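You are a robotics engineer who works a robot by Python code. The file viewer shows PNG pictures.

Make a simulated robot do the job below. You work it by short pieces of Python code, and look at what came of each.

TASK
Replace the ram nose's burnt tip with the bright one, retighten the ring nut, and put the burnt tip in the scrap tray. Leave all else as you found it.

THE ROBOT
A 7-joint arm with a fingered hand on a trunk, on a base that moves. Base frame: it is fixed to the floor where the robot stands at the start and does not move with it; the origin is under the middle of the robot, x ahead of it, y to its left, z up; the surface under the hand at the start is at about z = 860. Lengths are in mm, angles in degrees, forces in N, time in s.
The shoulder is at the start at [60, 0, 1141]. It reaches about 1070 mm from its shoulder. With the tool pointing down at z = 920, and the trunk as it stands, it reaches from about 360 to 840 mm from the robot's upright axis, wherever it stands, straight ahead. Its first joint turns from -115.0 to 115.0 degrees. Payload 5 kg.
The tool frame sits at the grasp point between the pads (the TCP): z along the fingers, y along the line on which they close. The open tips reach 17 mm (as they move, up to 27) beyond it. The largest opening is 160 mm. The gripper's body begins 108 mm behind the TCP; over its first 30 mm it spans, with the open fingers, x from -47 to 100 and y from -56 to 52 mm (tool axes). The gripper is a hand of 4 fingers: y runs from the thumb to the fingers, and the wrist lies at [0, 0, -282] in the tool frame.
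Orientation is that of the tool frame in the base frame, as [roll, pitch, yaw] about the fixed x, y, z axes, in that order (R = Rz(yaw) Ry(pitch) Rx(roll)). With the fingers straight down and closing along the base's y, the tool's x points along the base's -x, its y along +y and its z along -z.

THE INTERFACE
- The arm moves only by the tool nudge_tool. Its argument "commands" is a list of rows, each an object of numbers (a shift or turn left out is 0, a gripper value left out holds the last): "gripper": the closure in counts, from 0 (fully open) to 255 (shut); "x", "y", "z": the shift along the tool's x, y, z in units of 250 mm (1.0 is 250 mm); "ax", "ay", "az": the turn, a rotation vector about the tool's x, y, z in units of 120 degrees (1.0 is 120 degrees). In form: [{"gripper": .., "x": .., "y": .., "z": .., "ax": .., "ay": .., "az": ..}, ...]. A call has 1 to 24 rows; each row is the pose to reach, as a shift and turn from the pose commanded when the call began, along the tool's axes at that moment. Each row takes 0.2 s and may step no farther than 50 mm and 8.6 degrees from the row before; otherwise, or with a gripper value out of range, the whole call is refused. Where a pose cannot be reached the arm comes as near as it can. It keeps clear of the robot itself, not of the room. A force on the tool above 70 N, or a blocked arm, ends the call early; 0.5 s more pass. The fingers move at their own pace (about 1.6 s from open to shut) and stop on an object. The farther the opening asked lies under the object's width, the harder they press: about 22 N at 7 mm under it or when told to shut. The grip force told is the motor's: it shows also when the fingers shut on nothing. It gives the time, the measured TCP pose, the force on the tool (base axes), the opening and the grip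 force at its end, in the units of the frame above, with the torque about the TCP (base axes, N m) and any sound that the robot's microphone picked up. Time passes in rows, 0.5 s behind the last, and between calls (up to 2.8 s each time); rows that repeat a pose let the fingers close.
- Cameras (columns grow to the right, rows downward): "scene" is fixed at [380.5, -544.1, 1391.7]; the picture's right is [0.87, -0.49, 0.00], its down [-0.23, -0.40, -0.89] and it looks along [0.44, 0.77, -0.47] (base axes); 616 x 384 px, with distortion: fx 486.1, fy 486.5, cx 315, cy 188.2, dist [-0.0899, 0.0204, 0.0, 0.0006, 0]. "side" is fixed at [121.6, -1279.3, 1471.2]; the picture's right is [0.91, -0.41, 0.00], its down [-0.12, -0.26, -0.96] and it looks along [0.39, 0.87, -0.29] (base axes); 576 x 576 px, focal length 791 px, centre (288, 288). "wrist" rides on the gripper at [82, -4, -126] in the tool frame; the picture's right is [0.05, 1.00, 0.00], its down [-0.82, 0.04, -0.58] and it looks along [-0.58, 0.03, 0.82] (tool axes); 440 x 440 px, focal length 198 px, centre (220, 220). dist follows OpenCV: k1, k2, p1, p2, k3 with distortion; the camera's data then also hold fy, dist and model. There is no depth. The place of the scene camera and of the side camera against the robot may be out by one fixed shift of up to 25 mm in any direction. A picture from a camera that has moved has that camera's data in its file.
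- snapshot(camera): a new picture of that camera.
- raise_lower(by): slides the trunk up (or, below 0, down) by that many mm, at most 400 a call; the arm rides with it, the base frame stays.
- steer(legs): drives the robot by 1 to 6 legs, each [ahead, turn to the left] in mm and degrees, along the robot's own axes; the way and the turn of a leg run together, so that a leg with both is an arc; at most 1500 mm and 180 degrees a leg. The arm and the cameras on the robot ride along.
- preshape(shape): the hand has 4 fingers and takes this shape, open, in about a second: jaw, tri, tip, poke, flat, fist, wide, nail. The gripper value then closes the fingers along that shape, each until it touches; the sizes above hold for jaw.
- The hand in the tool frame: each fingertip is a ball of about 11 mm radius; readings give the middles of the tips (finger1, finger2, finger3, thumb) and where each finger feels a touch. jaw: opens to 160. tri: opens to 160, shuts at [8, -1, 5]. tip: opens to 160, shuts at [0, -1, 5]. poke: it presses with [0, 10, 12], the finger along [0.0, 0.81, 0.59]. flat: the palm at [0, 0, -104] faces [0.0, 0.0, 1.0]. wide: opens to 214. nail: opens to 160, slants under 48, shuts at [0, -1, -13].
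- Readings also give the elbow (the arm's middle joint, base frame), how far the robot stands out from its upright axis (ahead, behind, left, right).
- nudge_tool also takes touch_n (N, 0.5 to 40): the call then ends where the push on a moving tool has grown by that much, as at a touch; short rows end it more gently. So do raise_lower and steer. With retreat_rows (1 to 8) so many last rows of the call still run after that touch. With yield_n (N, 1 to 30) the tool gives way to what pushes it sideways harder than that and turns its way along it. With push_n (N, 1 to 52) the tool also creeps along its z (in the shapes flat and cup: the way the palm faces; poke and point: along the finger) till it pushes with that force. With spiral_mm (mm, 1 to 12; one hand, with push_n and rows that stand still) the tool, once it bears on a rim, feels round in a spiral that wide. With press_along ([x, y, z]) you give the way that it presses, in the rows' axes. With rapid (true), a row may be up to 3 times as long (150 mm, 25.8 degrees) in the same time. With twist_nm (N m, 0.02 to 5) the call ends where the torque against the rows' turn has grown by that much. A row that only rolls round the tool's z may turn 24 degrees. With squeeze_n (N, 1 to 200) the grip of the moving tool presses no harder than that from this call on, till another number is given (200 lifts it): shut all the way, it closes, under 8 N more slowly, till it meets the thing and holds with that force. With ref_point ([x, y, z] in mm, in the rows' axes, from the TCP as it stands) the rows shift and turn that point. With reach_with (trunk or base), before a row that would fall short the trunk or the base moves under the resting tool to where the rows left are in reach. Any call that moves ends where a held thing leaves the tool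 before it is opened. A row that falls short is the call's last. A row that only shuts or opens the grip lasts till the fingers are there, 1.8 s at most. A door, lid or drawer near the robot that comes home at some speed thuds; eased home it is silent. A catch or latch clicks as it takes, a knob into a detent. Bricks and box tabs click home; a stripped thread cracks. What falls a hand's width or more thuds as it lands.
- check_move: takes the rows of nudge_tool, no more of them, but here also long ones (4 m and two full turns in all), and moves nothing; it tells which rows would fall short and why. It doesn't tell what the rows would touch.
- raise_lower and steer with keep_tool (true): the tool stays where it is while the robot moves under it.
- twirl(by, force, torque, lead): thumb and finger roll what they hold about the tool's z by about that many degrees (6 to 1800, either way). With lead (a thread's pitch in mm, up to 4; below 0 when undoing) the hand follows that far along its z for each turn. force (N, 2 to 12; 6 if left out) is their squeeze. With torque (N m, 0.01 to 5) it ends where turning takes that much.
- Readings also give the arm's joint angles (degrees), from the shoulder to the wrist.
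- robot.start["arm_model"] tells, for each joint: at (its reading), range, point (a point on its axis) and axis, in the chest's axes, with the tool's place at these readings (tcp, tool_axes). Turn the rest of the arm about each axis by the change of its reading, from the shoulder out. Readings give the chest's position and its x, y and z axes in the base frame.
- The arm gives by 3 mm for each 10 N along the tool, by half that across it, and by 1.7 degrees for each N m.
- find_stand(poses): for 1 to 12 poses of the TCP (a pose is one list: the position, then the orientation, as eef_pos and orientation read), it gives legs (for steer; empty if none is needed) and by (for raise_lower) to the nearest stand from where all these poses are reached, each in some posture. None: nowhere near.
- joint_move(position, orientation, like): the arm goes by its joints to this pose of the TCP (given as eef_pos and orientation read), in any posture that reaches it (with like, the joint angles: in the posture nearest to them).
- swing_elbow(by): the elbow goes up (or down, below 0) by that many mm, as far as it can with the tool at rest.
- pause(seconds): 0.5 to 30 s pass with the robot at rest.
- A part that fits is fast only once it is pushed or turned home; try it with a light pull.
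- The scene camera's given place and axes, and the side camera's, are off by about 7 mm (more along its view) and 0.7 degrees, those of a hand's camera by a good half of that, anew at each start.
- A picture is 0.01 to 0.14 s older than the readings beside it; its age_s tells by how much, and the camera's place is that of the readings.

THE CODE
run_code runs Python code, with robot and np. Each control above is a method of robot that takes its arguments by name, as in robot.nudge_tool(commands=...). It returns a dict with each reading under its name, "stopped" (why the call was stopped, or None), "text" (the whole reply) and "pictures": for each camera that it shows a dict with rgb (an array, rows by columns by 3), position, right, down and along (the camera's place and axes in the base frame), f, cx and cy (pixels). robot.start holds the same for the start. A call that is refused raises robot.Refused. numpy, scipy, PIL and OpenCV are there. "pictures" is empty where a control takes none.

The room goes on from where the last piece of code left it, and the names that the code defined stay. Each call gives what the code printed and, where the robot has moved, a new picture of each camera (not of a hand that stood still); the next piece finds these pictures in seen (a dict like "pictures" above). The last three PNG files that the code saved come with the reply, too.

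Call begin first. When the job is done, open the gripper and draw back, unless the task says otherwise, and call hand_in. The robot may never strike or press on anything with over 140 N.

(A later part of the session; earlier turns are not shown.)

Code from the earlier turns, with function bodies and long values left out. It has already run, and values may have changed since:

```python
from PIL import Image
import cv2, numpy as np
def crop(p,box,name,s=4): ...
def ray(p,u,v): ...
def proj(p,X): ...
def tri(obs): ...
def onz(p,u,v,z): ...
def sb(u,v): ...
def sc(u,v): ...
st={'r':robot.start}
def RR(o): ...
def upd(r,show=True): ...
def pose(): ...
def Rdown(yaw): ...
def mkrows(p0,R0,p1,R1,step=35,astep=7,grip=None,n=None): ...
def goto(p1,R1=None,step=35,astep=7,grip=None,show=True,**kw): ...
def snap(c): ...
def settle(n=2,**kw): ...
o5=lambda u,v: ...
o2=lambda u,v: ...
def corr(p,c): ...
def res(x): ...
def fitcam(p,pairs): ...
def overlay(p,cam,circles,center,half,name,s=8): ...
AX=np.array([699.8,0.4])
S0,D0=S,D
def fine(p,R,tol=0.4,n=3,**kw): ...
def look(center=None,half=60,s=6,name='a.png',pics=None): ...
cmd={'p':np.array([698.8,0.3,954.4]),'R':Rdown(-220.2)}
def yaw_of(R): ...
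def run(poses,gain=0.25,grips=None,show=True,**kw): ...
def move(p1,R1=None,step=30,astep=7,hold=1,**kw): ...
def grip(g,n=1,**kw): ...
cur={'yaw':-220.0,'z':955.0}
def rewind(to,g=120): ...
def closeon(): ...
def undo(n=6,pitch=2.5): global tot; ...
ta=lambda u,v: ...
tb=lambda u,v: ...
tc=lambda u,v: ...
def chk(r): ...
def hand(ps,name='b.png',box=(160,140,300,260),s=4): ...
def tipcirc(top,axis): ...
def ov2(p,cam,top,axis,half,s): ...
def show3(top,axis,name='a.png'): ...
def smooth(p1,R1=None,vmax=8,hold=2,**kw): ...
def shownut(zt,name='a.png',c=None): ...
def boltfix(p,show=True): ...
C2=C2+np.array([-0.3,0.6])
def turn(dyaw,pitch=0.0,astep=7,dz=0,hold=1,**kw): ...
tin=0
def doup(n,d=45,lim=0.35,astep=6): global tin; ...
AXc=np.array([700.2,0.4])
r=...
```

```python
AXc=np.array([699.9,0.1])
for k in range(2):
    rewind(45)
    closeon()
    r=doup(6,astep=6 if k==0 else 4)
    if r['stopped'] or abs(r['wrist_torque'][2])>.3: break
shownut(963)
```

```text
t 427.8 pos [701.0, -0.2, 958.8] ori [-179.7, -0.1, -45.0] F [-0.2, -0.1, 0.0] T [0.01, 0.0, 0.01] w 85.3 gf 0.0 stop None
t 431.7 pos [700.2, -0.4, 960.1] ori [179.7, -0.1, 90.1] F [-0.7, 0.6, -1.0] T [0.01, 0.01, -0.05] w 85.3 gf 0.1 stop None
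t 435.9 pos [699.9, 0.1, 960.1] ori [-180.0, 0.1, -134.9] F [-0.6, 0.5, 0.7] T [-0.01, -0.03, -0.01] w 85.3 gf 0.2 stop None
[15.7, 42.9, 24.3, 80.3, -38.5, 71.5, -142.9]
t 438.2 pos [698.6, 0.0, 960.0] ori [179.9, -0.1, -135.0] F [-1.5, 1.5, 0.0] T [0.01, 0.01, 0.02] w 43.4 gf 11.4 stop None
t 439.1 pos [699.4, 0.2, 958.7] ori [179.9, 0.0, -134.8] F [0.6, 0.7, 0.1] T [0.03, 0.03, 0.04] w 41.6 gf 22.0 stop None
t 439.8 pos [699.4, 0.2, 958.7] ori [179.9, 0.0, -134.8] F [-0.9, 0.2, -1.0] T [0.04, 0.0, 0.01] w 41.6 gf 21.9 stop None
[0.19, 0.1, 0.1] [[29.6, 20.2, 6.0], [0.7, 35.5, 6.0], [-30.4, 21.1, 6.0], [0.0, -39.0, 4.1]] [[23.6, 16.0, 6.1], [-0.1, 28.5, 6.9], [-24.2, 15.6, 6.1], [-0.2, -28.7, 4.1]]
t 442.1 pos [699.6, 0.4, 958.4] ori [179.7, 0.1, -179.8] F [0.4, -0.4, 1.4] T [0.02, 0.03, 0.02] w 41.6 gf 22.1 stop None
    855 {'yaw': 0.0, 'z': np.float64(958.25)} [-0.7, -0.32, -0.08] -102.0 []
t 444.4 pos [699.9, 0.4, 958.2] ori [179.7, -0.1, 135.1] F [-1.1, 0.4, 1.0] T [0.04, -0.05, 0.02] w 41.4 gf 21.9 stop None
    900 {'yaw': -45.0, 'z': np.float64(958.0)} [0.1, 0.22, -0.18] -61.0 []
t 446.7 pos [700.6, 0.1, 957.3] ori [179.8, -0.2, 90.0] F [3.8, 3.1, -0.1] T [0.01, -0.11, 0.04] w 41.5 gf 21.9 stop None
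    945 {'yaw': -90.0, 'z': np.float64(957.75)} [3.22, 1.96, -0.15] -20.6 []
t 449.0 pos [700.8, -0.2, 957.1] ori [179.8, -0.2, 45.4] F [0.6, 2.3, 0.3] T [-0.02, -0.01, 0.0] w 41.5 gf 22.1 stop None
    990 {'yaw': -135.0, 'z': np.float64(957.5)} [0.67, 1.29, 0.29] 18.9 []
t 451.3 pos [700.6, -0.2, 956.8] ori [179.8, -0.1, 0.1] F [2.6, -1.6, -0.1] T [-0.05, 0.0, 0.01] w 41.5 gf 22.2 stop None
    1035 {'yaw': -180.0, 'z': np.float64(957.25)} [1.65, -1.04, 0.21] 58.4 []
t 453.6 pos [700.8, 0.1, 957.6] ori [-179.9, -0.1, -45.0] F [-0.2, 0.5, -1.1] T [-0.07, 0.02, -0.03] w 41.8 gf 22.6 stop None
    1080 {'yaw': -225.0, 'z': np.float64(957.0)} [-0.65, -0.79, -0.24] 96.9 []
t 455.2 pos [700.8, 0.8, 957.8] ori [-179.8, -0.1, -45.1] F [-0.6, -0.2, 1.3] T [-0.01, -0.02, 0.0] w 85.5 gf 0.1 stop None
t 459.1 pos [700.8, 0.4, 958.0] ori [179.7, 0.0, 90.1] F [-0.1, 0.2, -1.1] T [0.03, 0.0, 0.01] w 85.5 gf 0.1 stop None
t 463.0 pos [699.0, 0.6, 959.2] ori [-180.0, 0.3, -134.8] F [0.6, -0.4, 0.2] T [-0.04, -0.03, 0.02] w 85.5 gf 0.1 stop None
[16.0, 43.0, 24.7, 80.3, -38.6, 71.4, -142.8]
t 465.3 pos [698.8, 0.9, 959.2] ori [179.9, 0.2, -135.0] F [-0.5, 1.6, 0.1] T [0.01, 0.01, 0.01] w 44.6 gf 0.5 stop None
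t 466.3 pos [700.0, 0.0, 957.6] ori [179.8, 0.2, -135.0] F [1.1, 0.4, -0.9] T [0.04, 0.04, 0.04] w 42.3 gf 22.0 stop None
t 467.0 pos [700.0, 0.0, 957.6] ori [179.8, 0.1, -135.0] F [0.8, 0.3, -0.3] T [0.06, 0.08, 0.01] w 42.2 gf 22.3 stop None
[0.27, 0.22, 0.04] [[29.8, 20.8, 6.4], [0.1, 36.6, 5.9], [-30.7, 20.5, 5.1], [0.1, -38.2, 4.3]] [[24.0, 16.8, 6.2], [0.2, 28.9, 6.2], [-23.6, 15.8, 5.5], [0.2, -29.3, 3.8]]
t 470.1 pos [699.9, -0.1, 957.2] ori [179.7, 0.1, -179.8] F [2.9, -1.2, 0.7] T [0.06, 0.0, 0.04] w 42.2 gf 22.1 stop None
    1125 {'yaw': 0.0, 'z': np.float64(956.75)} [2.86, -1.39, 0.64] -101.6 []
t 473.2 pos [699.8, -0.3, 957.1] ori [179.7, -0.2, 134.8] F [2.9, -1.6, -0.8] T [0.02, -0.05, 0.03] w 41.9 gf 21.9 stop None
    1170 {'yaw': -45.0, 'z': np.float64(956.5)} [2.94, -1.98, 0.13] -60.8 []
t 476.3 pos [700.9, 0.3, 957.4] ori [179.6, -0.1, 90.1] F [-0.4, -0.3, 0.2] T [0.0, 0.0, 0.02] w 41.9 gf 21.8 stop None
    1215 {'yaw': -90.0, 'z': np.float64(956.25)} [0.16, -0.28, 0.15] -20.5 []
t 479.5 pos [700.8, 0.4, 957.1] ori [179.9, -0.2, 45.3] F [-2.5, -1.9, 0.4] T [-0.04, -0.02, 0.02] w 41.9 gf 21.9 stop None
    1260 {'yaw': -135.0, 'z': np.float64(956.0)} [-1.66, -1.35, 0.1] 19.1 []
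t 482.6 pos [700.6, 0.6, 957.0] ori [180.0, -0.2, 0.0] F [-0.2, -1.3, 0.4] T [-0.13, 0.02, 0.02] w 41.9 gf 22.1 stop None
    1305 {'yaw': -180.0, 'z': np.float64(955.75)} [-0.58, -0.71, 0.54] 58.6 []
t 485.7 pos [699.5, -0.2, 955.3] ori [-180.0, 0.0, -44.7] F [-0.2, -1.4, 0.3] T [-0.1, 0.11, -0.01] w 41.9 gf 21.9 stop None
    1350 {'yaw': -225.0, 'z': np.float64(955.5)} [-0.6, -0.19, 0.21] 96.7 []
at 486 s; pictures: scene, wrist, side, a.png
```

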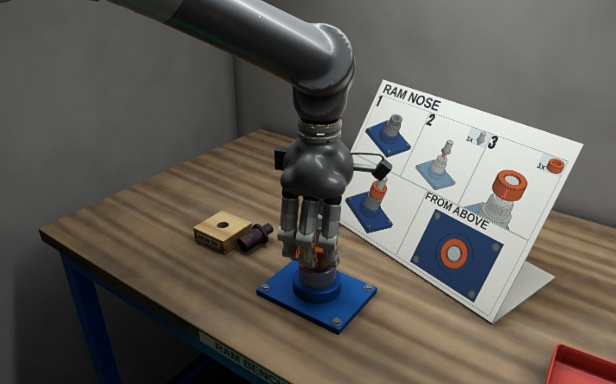

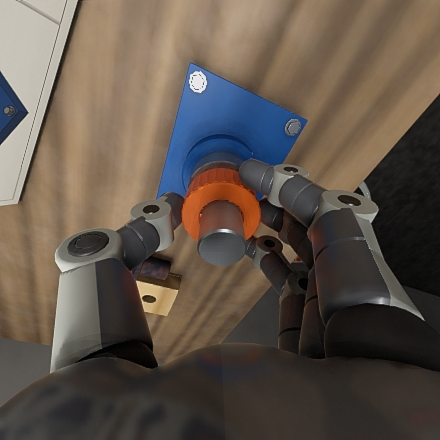

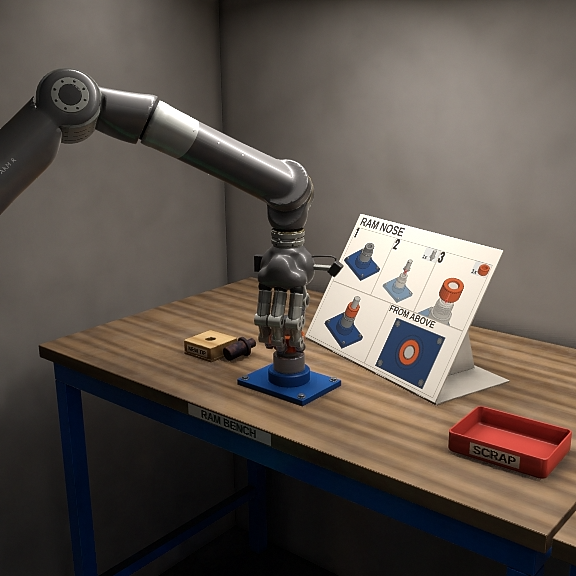

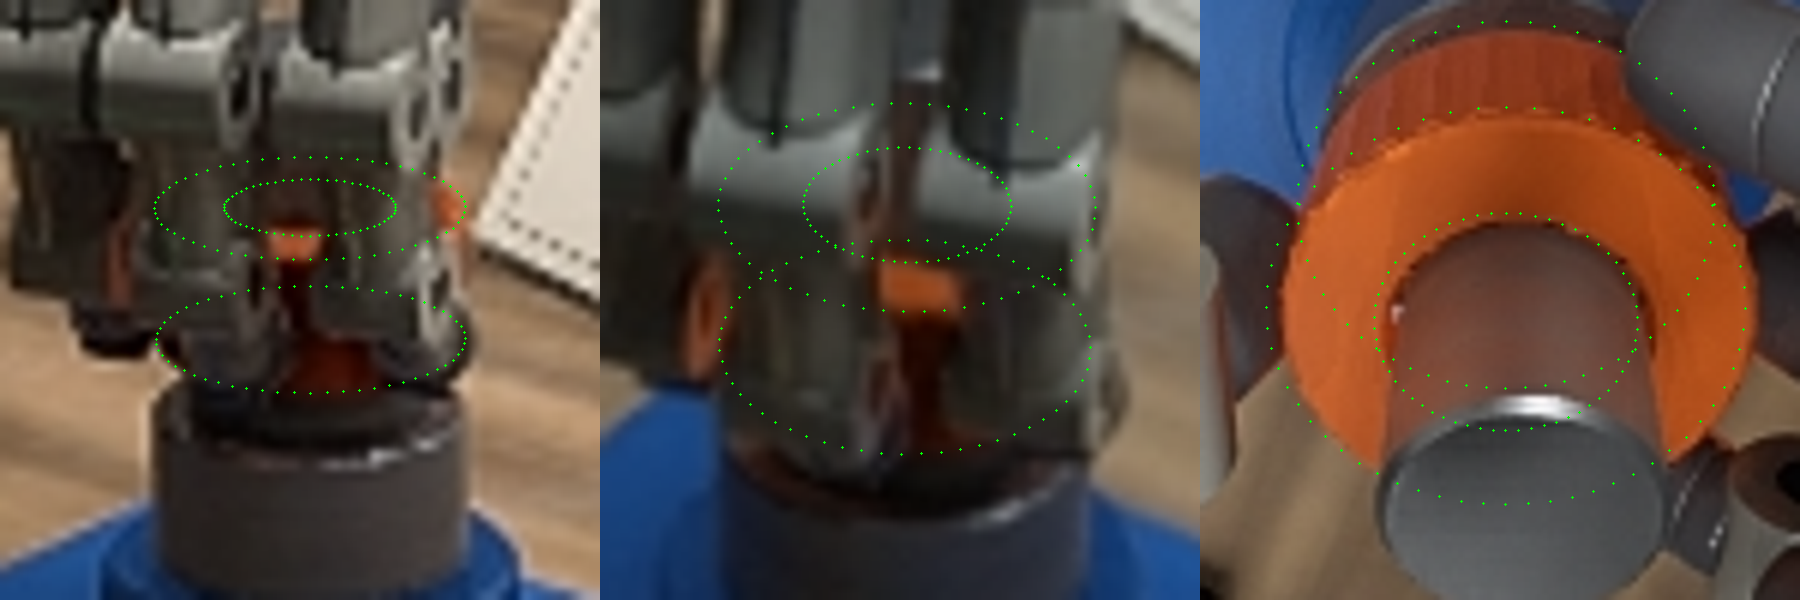

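```python
rewind(45)
closeon()
r=doup(12,d=20,astep=2,lim=0.3)
print(r['text'])
shownut(962.5)
```

```text
t 487.3 pos [699.6, -0.0, 955.2] ori [-179.8, 0.1, -44.7] F [-0.2, 0.0, 0.3] T [0.01, -0.02, 0.01] w 85.2 gf 0.0 stop None
t 491.3 pos [699.1, 1.1, 957.7] ori [180.0, -0.2, 90.0] F [0.1, -0.7, 0.3] T [0.04, 0.02, -0.02] w 85.2 gf 0.1 stop None
t 495.1 pos [698.9, 1.1, 957.3] ori [179.9, 0.2, -134.9] F [0.2, -0.4, -0.4] T [0.02, -0.03, 0.02] w 85.2 gf 0.1 stop None
[16.1, 43.1, 24.8, 80.4, -38.7, 71.2, -142.7]
t 497.4 pos [698.8, 1.3, 957.4] ori [180.0, 0.2, -135.0] F [-0.9, 0.7, -0.5] T [0.02, -0.01, 0.02] w 44.6 gf 0.0 stop None
t 498.4 pos [699.7, 1.0, 957.0] ori [179.7, 0.1, -134.9] F [0.2, 0.6, -0.3] T [0.09, 0.09, 0.06] w 42.5 gf 22.7 stop None
t 499.1 pos [699.7, 1.0, 957.0] ori [179.7, 0.1, -134.9] F [-0.4, 0.4, 0.5] T [0.09, 0.07, 0.04] w 42.5 gf 21.8 stop None
[-0.23, 0.86, 0.26] [[30.0, 20.1, 5.9], [0.0, 36.3, 6.2], [-30.2, 19.5, 5.7], [-0.1, -38.9, 2.8]] [[24.0, 16.3, 6.5], [0.2, 27.7, 6.5], [-24.4, 14.7, 6.2], [-0.1, -28.3, 2.7]]
t 501.8 pos [699.8, 1.2, 956.8] ori [179.9, -0.1, -154.9] F [-0.2, 0.8, 0.3] T [0.15, 0.02, 0.05] w 42.0 gf 21.8 stop None
    1370 {'yaw': 25.0, 'z': np.float64(955.3888888888889)} [-0.1, -0.17, 0.53] -124.4 []
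t 504.5 pos [700.0, 1.2, 956.8] ori [179.5, 0.1, -174.9] F [0.1, 0.6, -0.7] T [0.04, 0.0, 0.02] w 41.7 gf 22.4 stop None
    1390 {'yaw': 5.0, 'z': np.float64(955.2777777777778)} [-0.21, 0.03, -0.1] -106.3 []
t 507.2 pos [700.1, 1.3, 956.5] ori [179.9, -0.1, 165.0] F [0.3, 0.8, 0.7] T [0.09, -0.05, 0.03] w 42.0 gf 22.1 stop None
    1410 {'yaw': -15.0, 'z': np.float64(955.1666666666667)} [-0.11, 0.29, 0.01] -87.9 []
t 509.9 pos [700.5, 0.5, 956.9] ori [179.6, 0.1, 145.4] F [-0.9, -0.7, -0.4] T [0.02, -0.06, 0.03] w 42.0 gf 21.9 stop None
    1430 {'yaw': -35.0, 'z': np.float64(955.0555555555557)} [-0.66, -0.11, 0.44] -70.0 []
t 512.6 pos [700.6, 0.4, 956.8] ori [179.8, -0.1, 125.0] F [2.8, -1.6, 0.0] T [0.0, -0.09, 0.09] w 41.8 gf 21.8 stop None
    1450 {'yaw': -55.0, 'z': np.float64(954.9444444444446)} [2.28, -1.66, 0.04] -51.9 []
t 515.3 pos [700.6, 0.1, 956.7] ori [179.7, -0.2, 105.3] F [3.3, 1.6, 0.0] T [-0.03, -0.09, 0.14] w 41.8 gf 22.0 stop None
    1470 {'yaw': -75.0, 'z': np.float64(954.8333333333335)} [3.47, 1.01, 0.48] -34.1 []
t 519.2 pos [700.8, -0.0, 956.9] ori [-180.0, 0.0, 85.7] F [0.0, -0.1, 0.8] T [-0.08, 0.06, 0.36] w 40.9 gf 21.6 stop None
    1490 {'yaw': -95.0, 'z': np.float64(954.7222222222224)} [0.34, -0.27, 0.34] -16.7 []
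clock: 519.2
eef_pos: [700.8, -0.0, 956.9]
orientation: [-180.0, 0.0, 85.7]
contact_force: [0.0, -0.1, 0.8]
mean force: [0.34, -0.27, 0.34]
wrist_torque: [-0.08, 0.06, 0.36]
grip_width: 40.9
grip_force: 21.6
shape: jaw
fingertips: [[30.0, 20.1, 5.9], [0.0, 36.3, 6.2], [-30.5, 19.8, 7.4], [0.0, -39.0, 4.1]]
touch: [[24.0, 15.0, 5.7], [0.3, 27.7, 6.0], [-23.9, 14.7, 6.3], [1.3, -29.2, 3.7]]
joint angles: [-2.6, 41.1, -3.9, 80.1, -16.1, 69.2, -16.7]
elbow: [343.4, 10.6, 1407.9]
joints allow a turn about the tool's z of: [270.0, -180.0]
trunk travel left (down, up): [-750.0, 240.0]
robot x, y, heading: [0.1, -1.5, -0.1]
stands out: [782.0, 302.0, 345.0, 345.0]
chest position: [0.0, 0.2, 1142.2]
chest axes: [[1.0, 0.0, -0.0001], [0.0, 1.0, 0.0], [0.0001, 0.0, 1.0]]
at 519 s; pictures: scene, wrist, side, a.png
```

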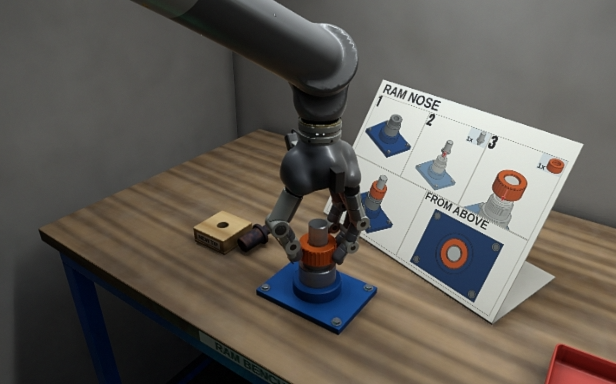

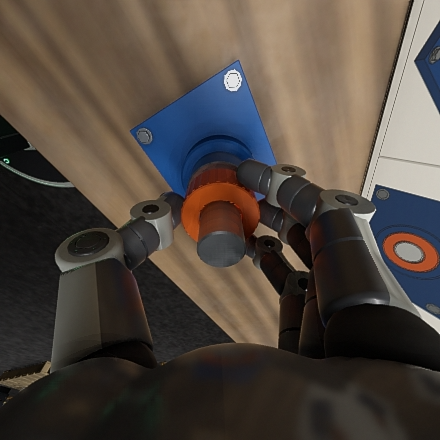

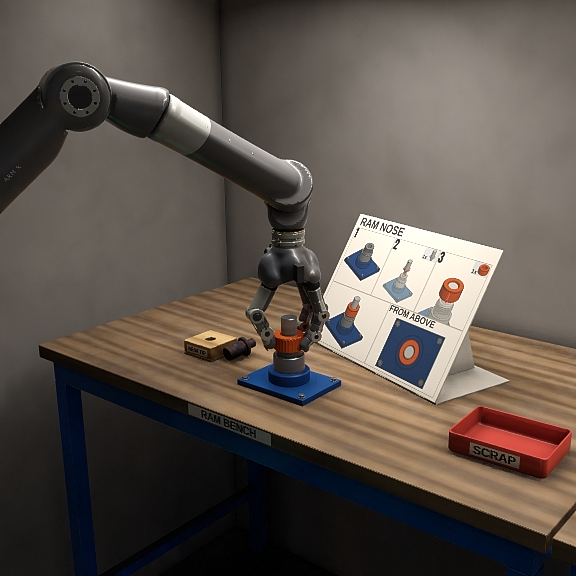

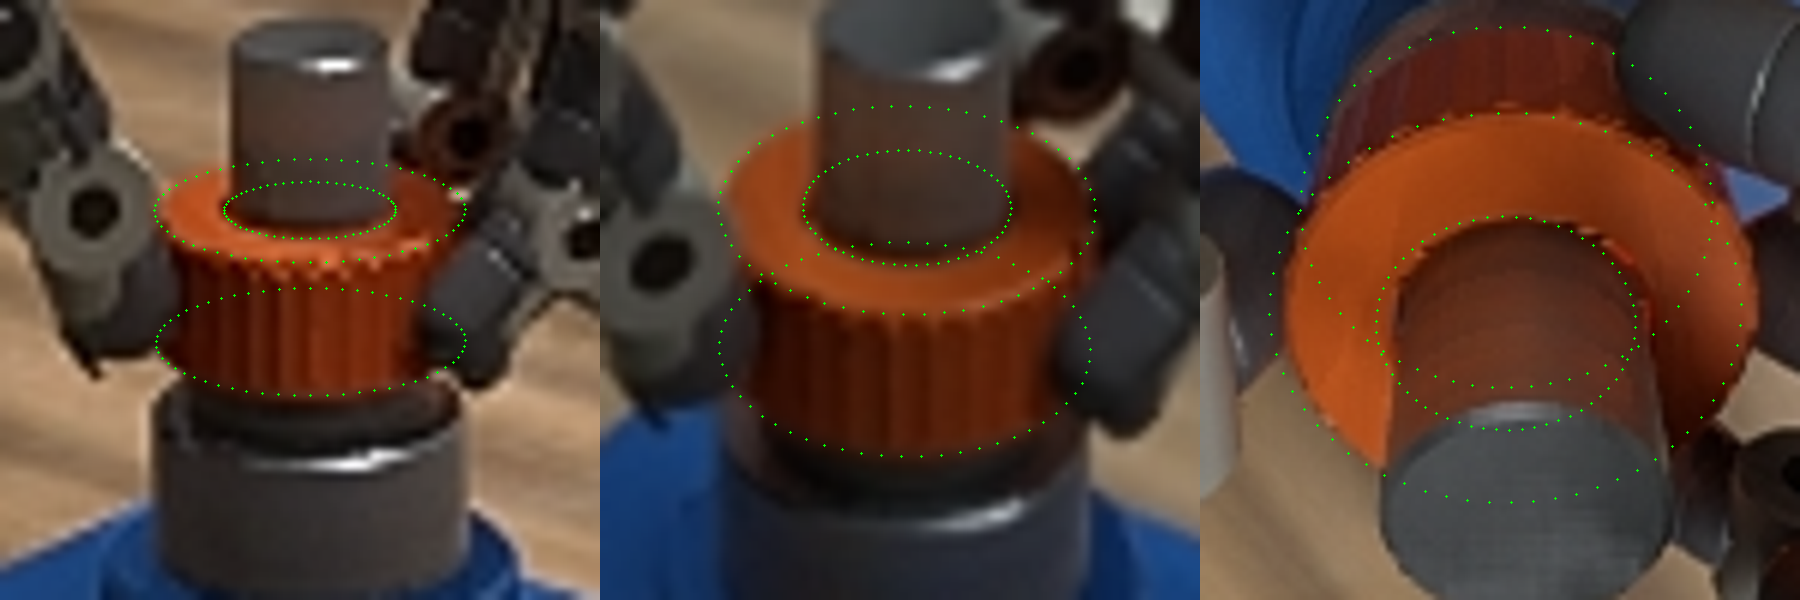

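```python
for i in range(10):
    r=turn(-2,pitch=0,hold=3,astep=1); tin+=2
    extra=[l for l in r['text'].split('\n') if 'sound' in l or 'hear' in l]
    print('   ',tin,cur['yaw'],r.get('mean force'),extra)
    if r['stopped'] or r['wrist_torque'][2]>0.75 or extra: break
print(r['text'])
```

```text
t 520.3 pos [700.7, 0.1, 956.8] ori [179.9, 0.2, 83.7] F [1.9, -0.1, 2.9] T [-0.05, 0.04, 0.41] w 40.9 gf 22.2 stop None
    1492.0 -97.0 [2.22, -0.2, 2.63] []
t 521.4 pos [700.7, -0.0, 956.9] ori [-179.9, -0.1, 81.5] F [0.7, -1.2, 0.8] T [-0.01, 0.03, 0.44] w 40.9 gf 22.1 stop None
    1494.0 -99.0 [0.81, 0.06, 1.0] []
t 522.5 pos [700.7, -0.0, 956.9] ori [180.0, 0.1, 79.7] F [1.6, -1.1, 1.0] T [-0.01, 0.04, 0.46] w 40.9 gf 21.7 stop None
    1496.0 -101.0 [0.64, 0.04, 0.8] []
t 523.6 pos [700.6, 0.1, 956.9] ori [179.9, 0.1, 77.9] F [3.4, -1.6, 0.1] T [-0.03, 0.02, 0.51] w 40.9 gf 21.3 stop None
    1498.0 -103.0 [2.89, -1.05, 0.21] []
t 524.7 pos [700.6, 0.1, 956.9] ori [180.0, 0.2, 76.0] F [2.9, -1.8, -0.2] T [-0.07, 0.03, 0.51] w 40.9 gf 21.9 stop None
    1500.0 -105.0 [2.39, -1.0, 0.64] []
t 525.8 pos [700.6, 0.1, 957.0] ori [180.0, 0.1, 74.0] F [2.4, -0.8, -0.5] T [-0.04, 0.0, 0.51] w 40.9 gf 22.2 stop None
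    1502.0 -107.0 [2.08, -1.2, -0.1] []
t 526.9 pos [700.6, 0.1, 957.0] ori [180.0, 0.1, 72.0] F [2.3, -1.2, -0.3] T [0.02, 0.03, 0.58] w 41.0 gf 21.7 stop None
    1504.0 -109.0 [2.79, -1.27, 0.38] []
t 528.0 pos [700.6, 0.3, 956.9] ori [179.9, 0.1, 70.1] F [3.4, -1.9, -0.2] T [0.01, 0.03, 0.56] w 41.0 gf 22.3 stop None
    1506.0 -111.0 [2.44, -2.05, -0.26] []
t 529.1 pos [700.7, 0.4, 956.9] ori [179.8, 0.2, 68.2] F [2.3, -0.4, 0.5] T [-0.01, -0.01, 0.62] w 41.0 gf 21.8 stop None
    1508.0 -113.0 [1.93, -1.23, 0.28] []
t 530.2 pos [700.6, 0.4, 956.9] ori [179.8, 0.1, 66.1] F [4.2, 0.2, -0.5] T [-0.01, 0.02, 0.67] w 41.0 gf 22.0 stop None
    1510.0 -115.0 [3.94, -0.09, -0.2] []
clock: 530.2
eef_pos: [700.6, 0.4, 956.9]
orientation: [179.8, 0.1, 66.1]
contact_force: [4.2, 0.2, -0.5]
mean force: [3.94, -0.09, -0.2]
wrist_torque: [-0.01, 0.02, 0.67]
grip_width: 41.0
grip_force: 22.0
shape: jaw
fingertips: [[29.8, 18.5, 5.7], [0.0, 36.3, 6.2], [-30.4, 20.6, 7.3], [0.0, -39.0, 4.1]]
touch: [[24.0, 14.3, 6.1], [-1.2, 29.4, 6.2], [-25.6, 15.6, 7.2], [1.3, -28.4, 3.8]]
joint angles: [-5.6, 41.0, -8.4, 80.6, -12.7, 68.8, 1.0]
elbow: [343.0, 20.5, 1408.1]
joints allow a turn about the tool's z of: [250.0, -200.0]
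trunk travel left (down, up): [-750.0, 240.0]
robot x, y, heading: [0.1, -1.5, -0.1]
stands out: [782.0, 302.0, 345.0, 345.0]
chest position: [0.4, 0.3, 1142.2]
chest axes: [[1.0, 0.0001, -0.0004], [-0.0001, 1.0, -0.0001], [0.0004, 0.0001, 1.0]]
at 530 s; pictures: scene, wrist, side
```

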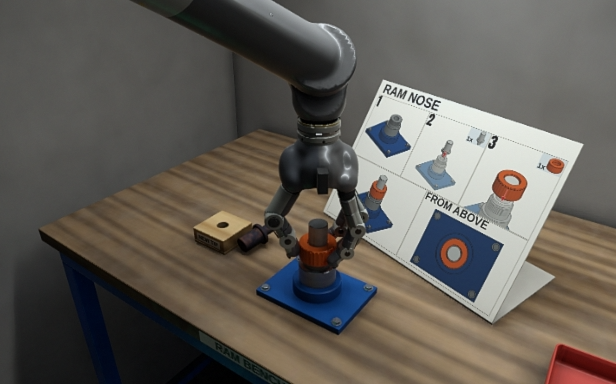

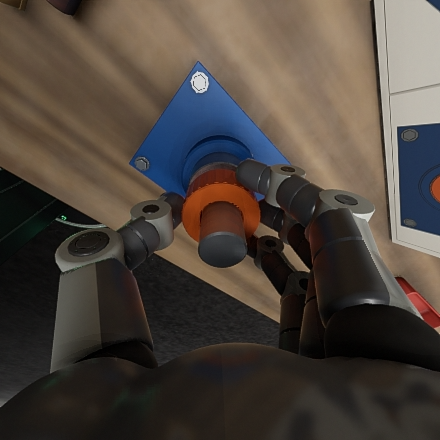

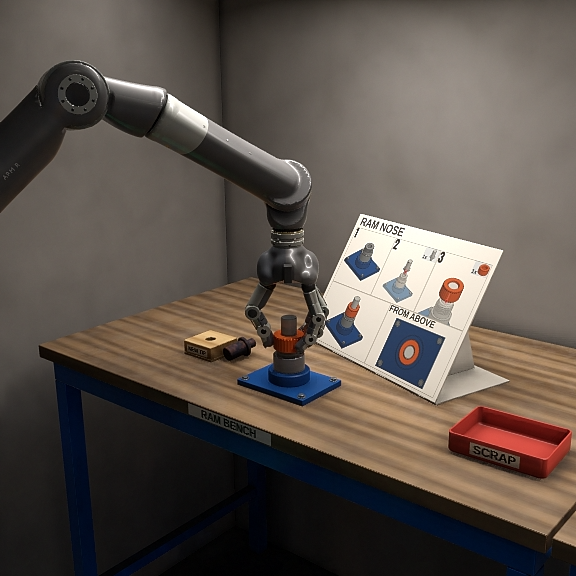

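```python
t0=snap('wrist')
for i in range(6):
    r=turn(-2,pitch=0,hold=3,astep=1); tin+=2
    extra=[l for l in r['text'].split('\n') if 'sound' in l or 'hear' in l]
    print('   ',tin,cur['yaw'],r.get('mean force'),extra)
    if r['stopped'] or r['wrist_torque'][2]>0.79 or extra: break
t1=snap('wrist')
hand([t0,t1],box=(170,150,280,280),s=6)
r=upd(robot.nudge_tool(commands=[{'gripper':120}]*3));print(r['text'])
chk(move([*AXc,1050],Rdown(cur['yaw']),step=12,hold=2))
chk(move([670,100,1070],Rdown(-40),hold=2))
s2,d2=snap('scene'),snap('side')
cs=[(*AX,994.5,15),(*AX,962.5,29),(*AX,936.5,29)]
a=np.hstack([overlay(D0,'side',cs,[*AX,950],35,None,8),overlay(d2,'side',cs,[*AX,950],35,None,8)])
b=np.hstack([overlay(S0,'scene',cs,[*AX,950],35,None,8),overlay(s2,'scene',cs,[*AX,950],35,None,8)])
Image.fromarray(np.vstack([a,b])).save('a.png')
```

```text
t 531.3 pos [700.5, 0.9, 955.8] ori [179.8, 0.2, 64.1] F [3.8, -0.1, 0.0] T [-0.07, -0.06, 0.5] w 41.5 gf 21.3 stop None
    1512.0 -117.0 [4.27, 0.62, 0.33] []
t 532.4 pos [700.6, 1.2, 955.7] ori [179.8, -0.3, 62.1] F [4.9, 0.6, -0.5] T [-0.1, -0.03, 0.53] w 41.7 gf 22.0 stop None
    1514.0 -119.0 [4.32, 1.35, 0.27] []
t 533.5 pos [700.7, 1.3, 955.7] ori [179.9, 0.0, 60.2] F [3.8, 1.9, -0.6] T [-0.11, -0.05, 0.54] w 41.7 gf 22.6 stop None
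    1516.0 -121.0 [3.52, 1.42, 0.09] []
t 534.6 pos [700.8, 1.3, 955.7] ori [179.8, -0.1, 58.0] F [3.2, 3.6, 0.0] T [-0.03, -0.04, 0.54] w 41.5 gf 22.3 stop None
    1518.0 -123.0 [3.33, 3.02, 0.45] []
t 535.7 pos [700.0, 1.2, 954.9] ori [179.7, -0.2, 56.1] F [4.8, 2.9, 0.2] T [-0.07, 0.01, 0.63] w 41.2 gf 21.7 stop None
    1520.0 -125.0 [4.44, 2.65, -0.14] []
t 536.8 pos [700.3, 1.2, 954.9] ori [180.0, -0.2, 54.2] F [2.8, 1.8, -0.5] T [-0.09, -0.08, 0.64] w 41.0 gf 21.8 stop None
    1522.0 -127.0 [3.33, 2.46, 0.22] []
t 538.6 pos [700.4, -0.7, 955.3] ori [-179.8, -0.2, 52.9] F [0.2, -0.1, 0.2] T [0.0, 0.01, -0.01] w 84.4 gf 0.1 stop None
clock: 538.6
eef_pos: [700.4, -0.7, 955.3]
orientation: [-179.8, -0.2, 52.9]
contact_force: [0.2, -0.1, 0.2]
mean force: [1.05, 0.65, 0.21]
wrist_torque: [0.0, 0.01, -0.01]
grip_width: 84.4
grip_force: 0.1
shape: jaw
fingertips: [[29.8, 53.3, 6.1], [-0.5, 52.7, 5.4], [-30.3, 53.4, 5.9], [0.0, -54.8, 3.8]]
joint angles: [-7.2, 41.4, -11.1, 80.3, -10.3, 69.5, 12.0]
elbow: [342.9, 29.3, 1407.3]
joints allow a turn about the tool's z of: [240.0, -210.0]
trunk travel left (down, up): [-750.0, 240.0]
robot x, y, heading: [0.1, -1.5, -0.1]
stands out: [797.0, 302.0, 345.0, 345.0]
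chest position: [0.0, 0.3, 1142.2]
chest axes: [[1.0, 0.0, -0.0001], [0.0, 1.0, -0.0001], [0.0001, 0.0001, 1.0]]
t 540.7 pos [699.2, -0.1, 1051.6] ori [-179.9, -0.2, 52.9] F [0.0, 0.1, -0.4] T [-0.03, 0.0, 0.03] w 84.4 gf 0.0 stop None
t 544.0 pos [669.9, 99.9, 1071.2] ori [179.7, 0.2, 140.1] F [-0.3, -0.2, -0.4] T [0.0, -0.01, 0.02] w 84.4 gf 0.0 stop None
at 544 s; pictures: scene, wrist, side, b.png, a.png
```

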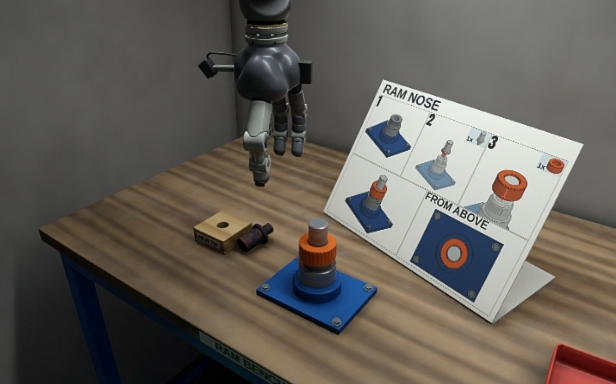

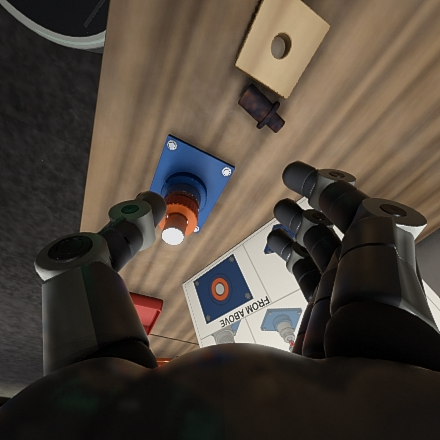

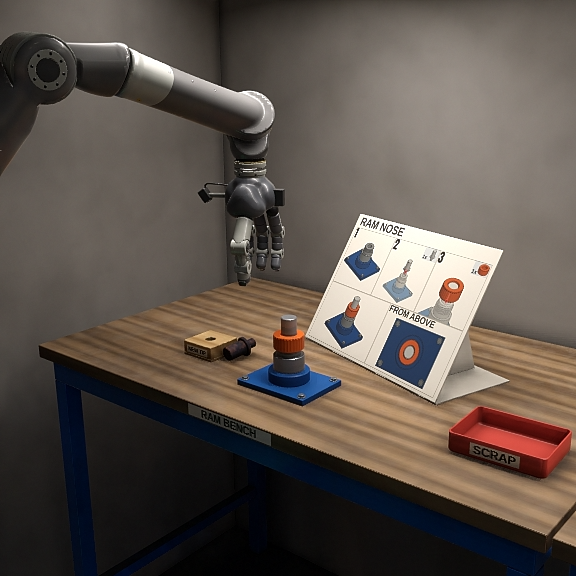

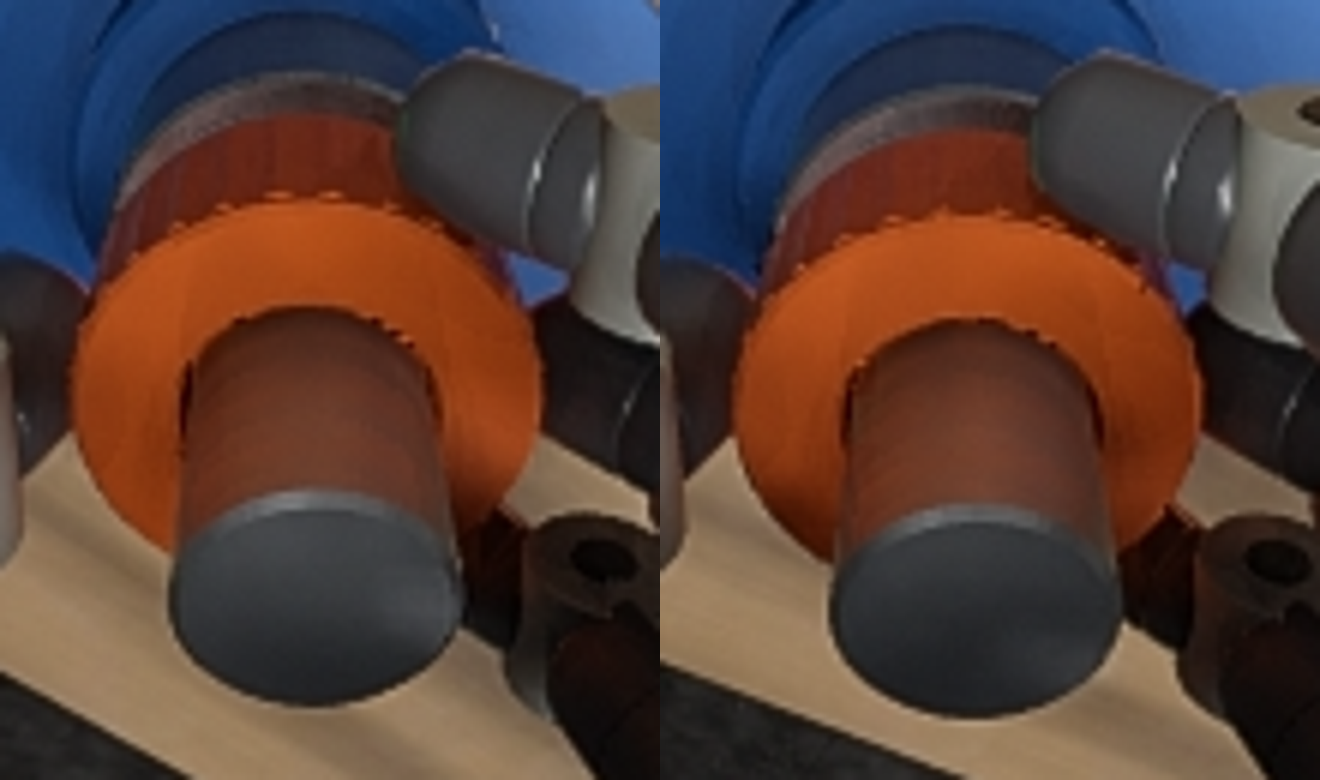

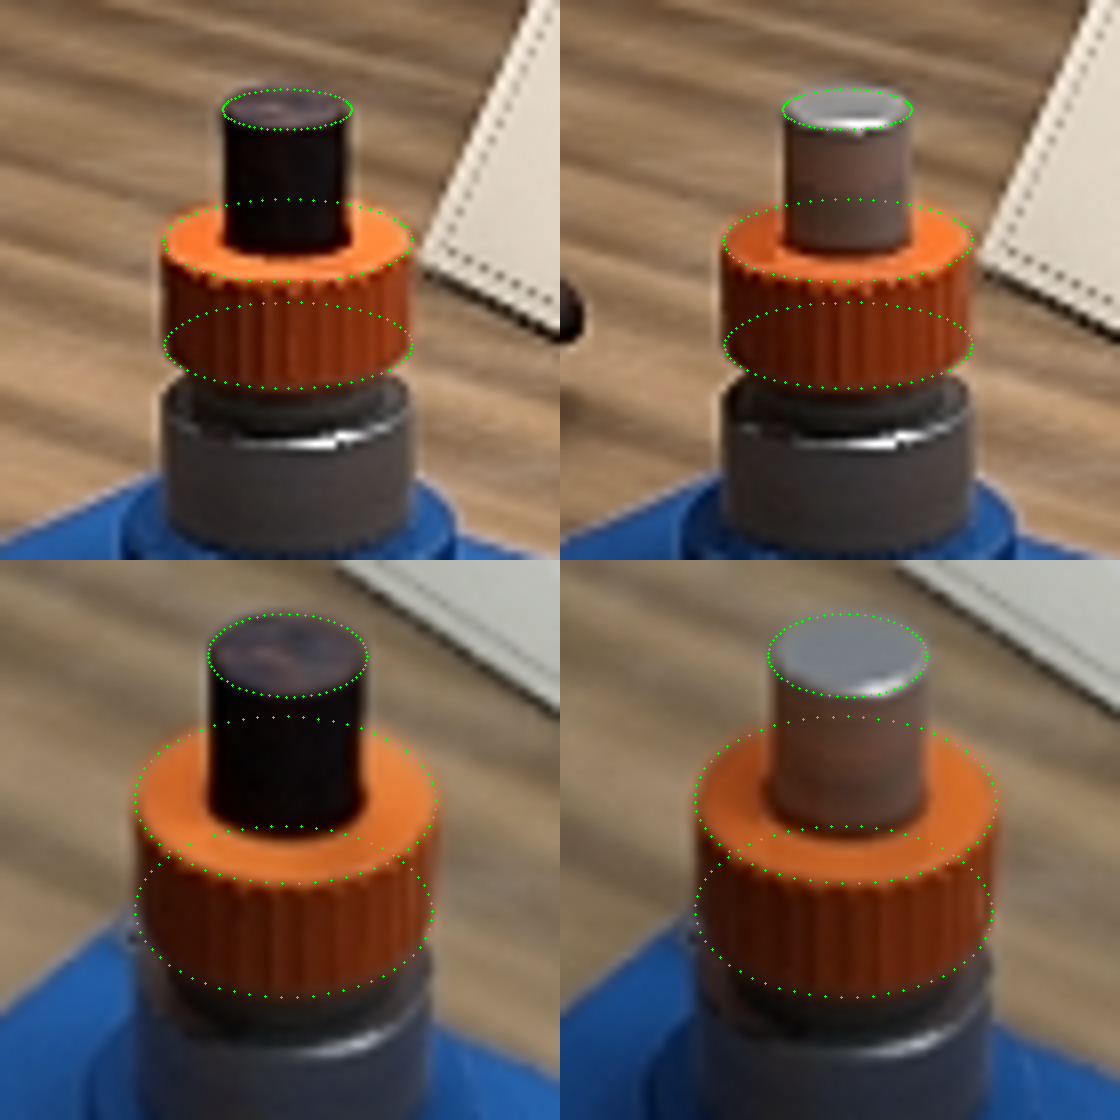

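```python
AXc=AX.copy()
chk(move([*AX,1050],Rdown(-95),hold=2))
chk(move([*AX,985],Rdown(-95),step=20,hold=2))
chk(move([*AX,955],Rdown(-95),step=8,hold=2))
cur.update(yaw=-95.,z=955.)
turn(0,hold=2)
closeon()
keys=set(st['r'].keys())
t0=snap('scene')
for i in range(8):
    r=turn(-0.7,pitch=0,hold=3,astep=1)
    print('   ',cur['yaw'],r.get('mean force'),{k:r[k] for k in r if k not in keys})
    if r['stopped'] or r['wrist_torque'][2]>0.74: break
t1=snap('scene')
hand([t0,t1],box=(290,215,350,285),s=10)
```

```text
t 546.0 pos [700.1, 0.3, 1050.4] ori [-179.9, 0.0, 84.7] F [0.4, 0.2, -0.2] T [-0.02, -0.01, 0.04] w 84.4 gf 0.1 stop None
t 547.4 pos [700.7, -1.7, 986.5] ori [-179.9, -0.2, 85.0] F [-0.4, -0.7, 0.3] T [-0.01, -0.01, 0.01] w 84.4 gf 0.1 stop None
t 548.6 pos [698.8, 0.6, 954.6] ori [-179.9, -0.2, 85.0] F [0.9, 0.0, -0.2] T [0.04, 0.02, 0.0] w 84.4 gf 0.1 stop None
t 549.3 pos [699.0, 0.4, 954.8] ori [-179.9, -0.2, 85.0] F [-0.8, 0.0, 0.6] T [-0.02, -0.04, 0.04] w 84.4 gf 0.1 stop None
t 551.6 pos [700.8, 0.8, 954.1] ori [-179.9, -0.2, 85.0] F [1.0, 0.5, 0.8] T [0.0, -0.03, 0.04] w 46.2 gf 0.9 stop None
t 552.6 pos [699.5, 0.6, 955.0] ori [180.0, -0.2, 85.1] F [-1.0, -0.2, -0.1] T [0.01, -0.08, 0.09] w 43.4 gf 22.5 stop None
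t 553.3 pos [699.6, 0.6, 955.1] ori [180.0, -0.2, 85.1] F [-1.3, 0.3, -0.4] T [-0.01, -0.07, 0.09] w 43.2 gf 21.6 stop None
[-0.75, -0.19, 0.01] [[29.7, 21.1, 5.7], [-0.6, 38.6, 5.8], [-29.0, 22.9, 6.1], [-0.7, -38.1, 3.4]] [[23.5, 16.6, 4.7], [-1.6, 29.9, 6.2], [-23.9, 17.2, 6.2], [1.4, -28.0, 4.0]]
t 554.2 pos [699.6, 0.6, 955.1] ori [179.9, 0.1, 84.8] F [-1.2, 0.0, -0.5] T [0.01, -0.05, 0.17] w 43.2 gf 22.1 stop None
    -95.7 [-1.0, -0.43, 0.13] {}
t 555.1 pos [699.7, 0.6, 955.1] ori [179.9, -0.1, 84.3] F [-3.4, 0.7, 0.1] T [0.04, -0.05, 0.27] w 42.6 gf 21.7 stop None
    -96.4 [-3.56, 0.79, 0.08] {}
t 556.0 pos [699.8, 0.6, 955.1] ori [179.9, -0.1, 83.7] F [-3.1, -1.6, 0.5] T [0.01, -0.05, 0.35] w 43.0 gf 22.1 stop None
    -97.10000000000001 [-4.12, -0.55, -0.15] {}
t 556.9 pos [699.7, 0.7, 955.2] ori [179.9, 0.0, 83.2] F [-3.0, -2.0, 0.2] T [-0.02, -0.05, 0.48] w 43.0 gf 22.1 stop None
    -97.80000000000001 [-3.18, -1.49, -0.31] {}
t 557.8 pos [699.7, 0.8, 955.2] ori [179.8, 0.0, 82.6] F [-3.4, -0.8, 0.5] T [0.0, -0.04, 0.5] w 43.0 gf 22.2 stop None
    -98.50000000000001 [-3.19, -1.76, 0.12] {}
t 558.7 pos [699.7, 1.0, 955.4] ori [179.8, 0.0, 82.0] F [-0.3, 0.2, -0.1] T [0.05, 0.02, 0.49] w 42.5 gf 22.0 stop None
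    -99.20000000000002 [-1.48, -0.38, -0.1] {}
t 559.6 pos [700.7, 1.3, 954.3] ori [179.9, 0.0, 81.0] F [-0.5, -0.9, -0.5] T [-0.04, -0.04, 0.46] w 42.7 gf 22.2 stop None
    -99.90000000000002 [-0.72, -0.12, 0.18] {}
t 560.5 pos [700.7, 1.7, 954.1] ori [179.9, -0.1, 80.1] F [-0.6, 0.7, -0.2] T [-0.02, 0.04, 0.38] w 42.6 gf 22.4 stop None
    -100.60000000000002 [0.06, 0.6, -0.14] {}
at 561 s; pictures: scene, wrist, side, b.png
```

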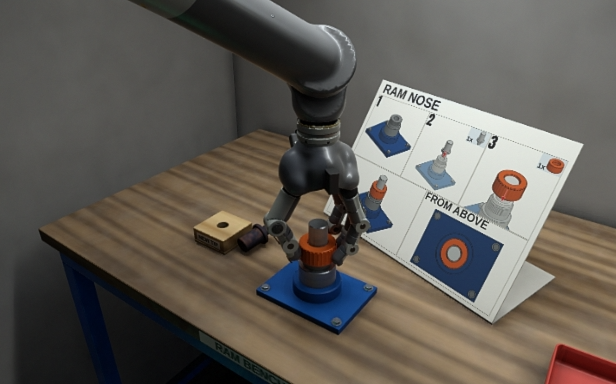

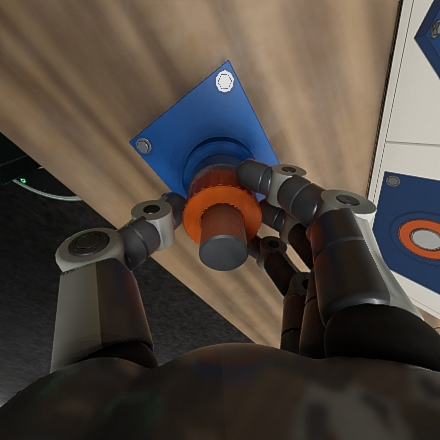

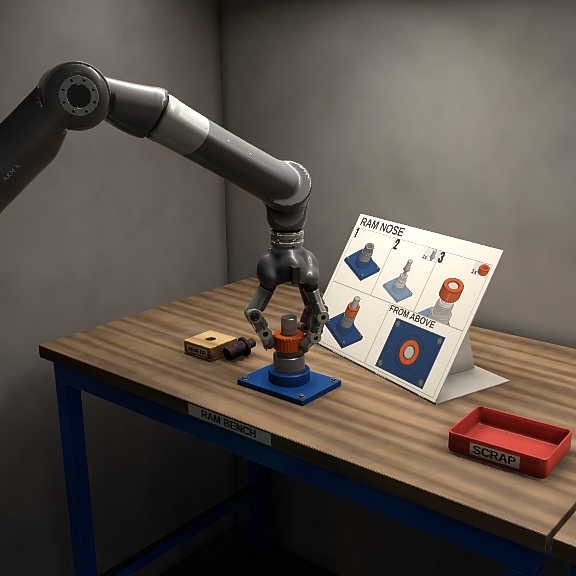

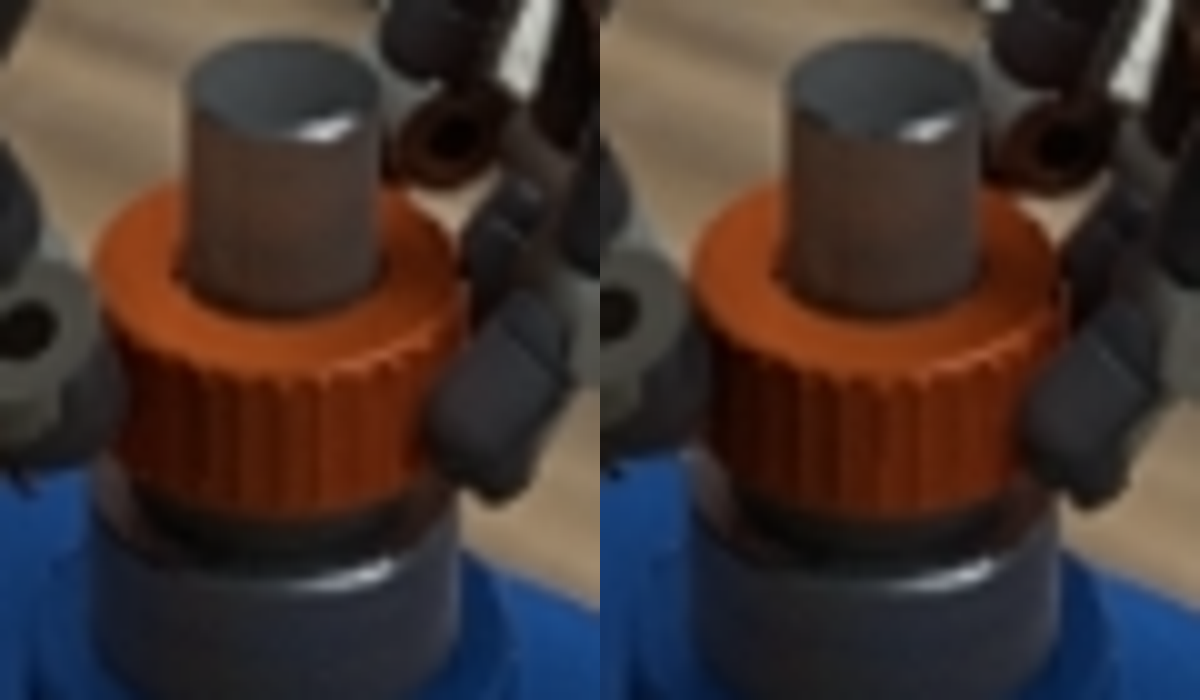

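```python
upd(robot.nudge_tool(commands=[{'gripper':120}]*3))
chk(move([*AX,1050],Rdown(cur['yaw']),step=12,hold=1))
chk(move([660,170,1050],Rdown(-65),hold=1))
chk(move([660,170,975],Rdown(-65),hold=2,step=20))
b1=snap('wrist')
chk(move([660,170,1040],Rdown(-65),hold=0,step=30))
chk(move([670,165,1040],Rdown(25),hold=0))
chk(move([670,165,985],Rdown(25),hold=2,step=20))
b2=snap('wrist')
crop(b1,(140,80,300,240),'a.png',6)
crop(b2,(140,80,300,240),'b.png',6)
```

```text
t 562.3 pos [700.8, 1.4, 954.2] ori [179.9, 0.0, 79.5] F [0.2, 0.5, -0.5] T [-0.03, 0.0, -0.02] w 84.7 gf 0.0 stop None
t 564.4 pos [700.4, -0.0, 1050.9] ori [179.9, 0.0, 79.5] F [0.1, 0.2, -0.6] T [-0.01, -0.01, -0.05] w 84.7 gf 0.0 stop None
t 566.3 pos [657.1, 170.6, 1049.4] ori [-179.9, 0.0, 114.9] F [0.2, 0.2, -0.3] T [0.0, -0.01, 0.01] w 84.7 gf 0.0 stop None
t 567.6 pos [658.4, 169.5, 974.6] ori [-179.8, 0.0, 114.7] F [-0.7, -1.3, -0.4] T [0.0, 0.01, 0.02] w 84.7 gf 0.1 stop None
t 568.6 pos [661.0, 170.1, 1041.1] ori [179.9, 0.1, 115.2] F [0.3, -0.4, 0.5] T [0.01, 0.01, -0.02] w 84.7 gf 0.0 stop None
t 571.6 pos [669.9, 165.3, 1039.4] ori [179.9, 0.0, -154.8] F [-0.7, 0.1, -0.6] T [0.02, -0.02, 0.0] w 84.7 gf 0.1 stop None
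t 572.8 pos [670.9, 166.2, 984.2] ori [179.8, 0.0, -155.0] F [0.1, 0.1, 0.0] T [-0.01, -0.02, 0.0] w 84.7 gf 0.0 stop None
at 573 s; pictures: scene, wrist, side, a.png, b.png
```

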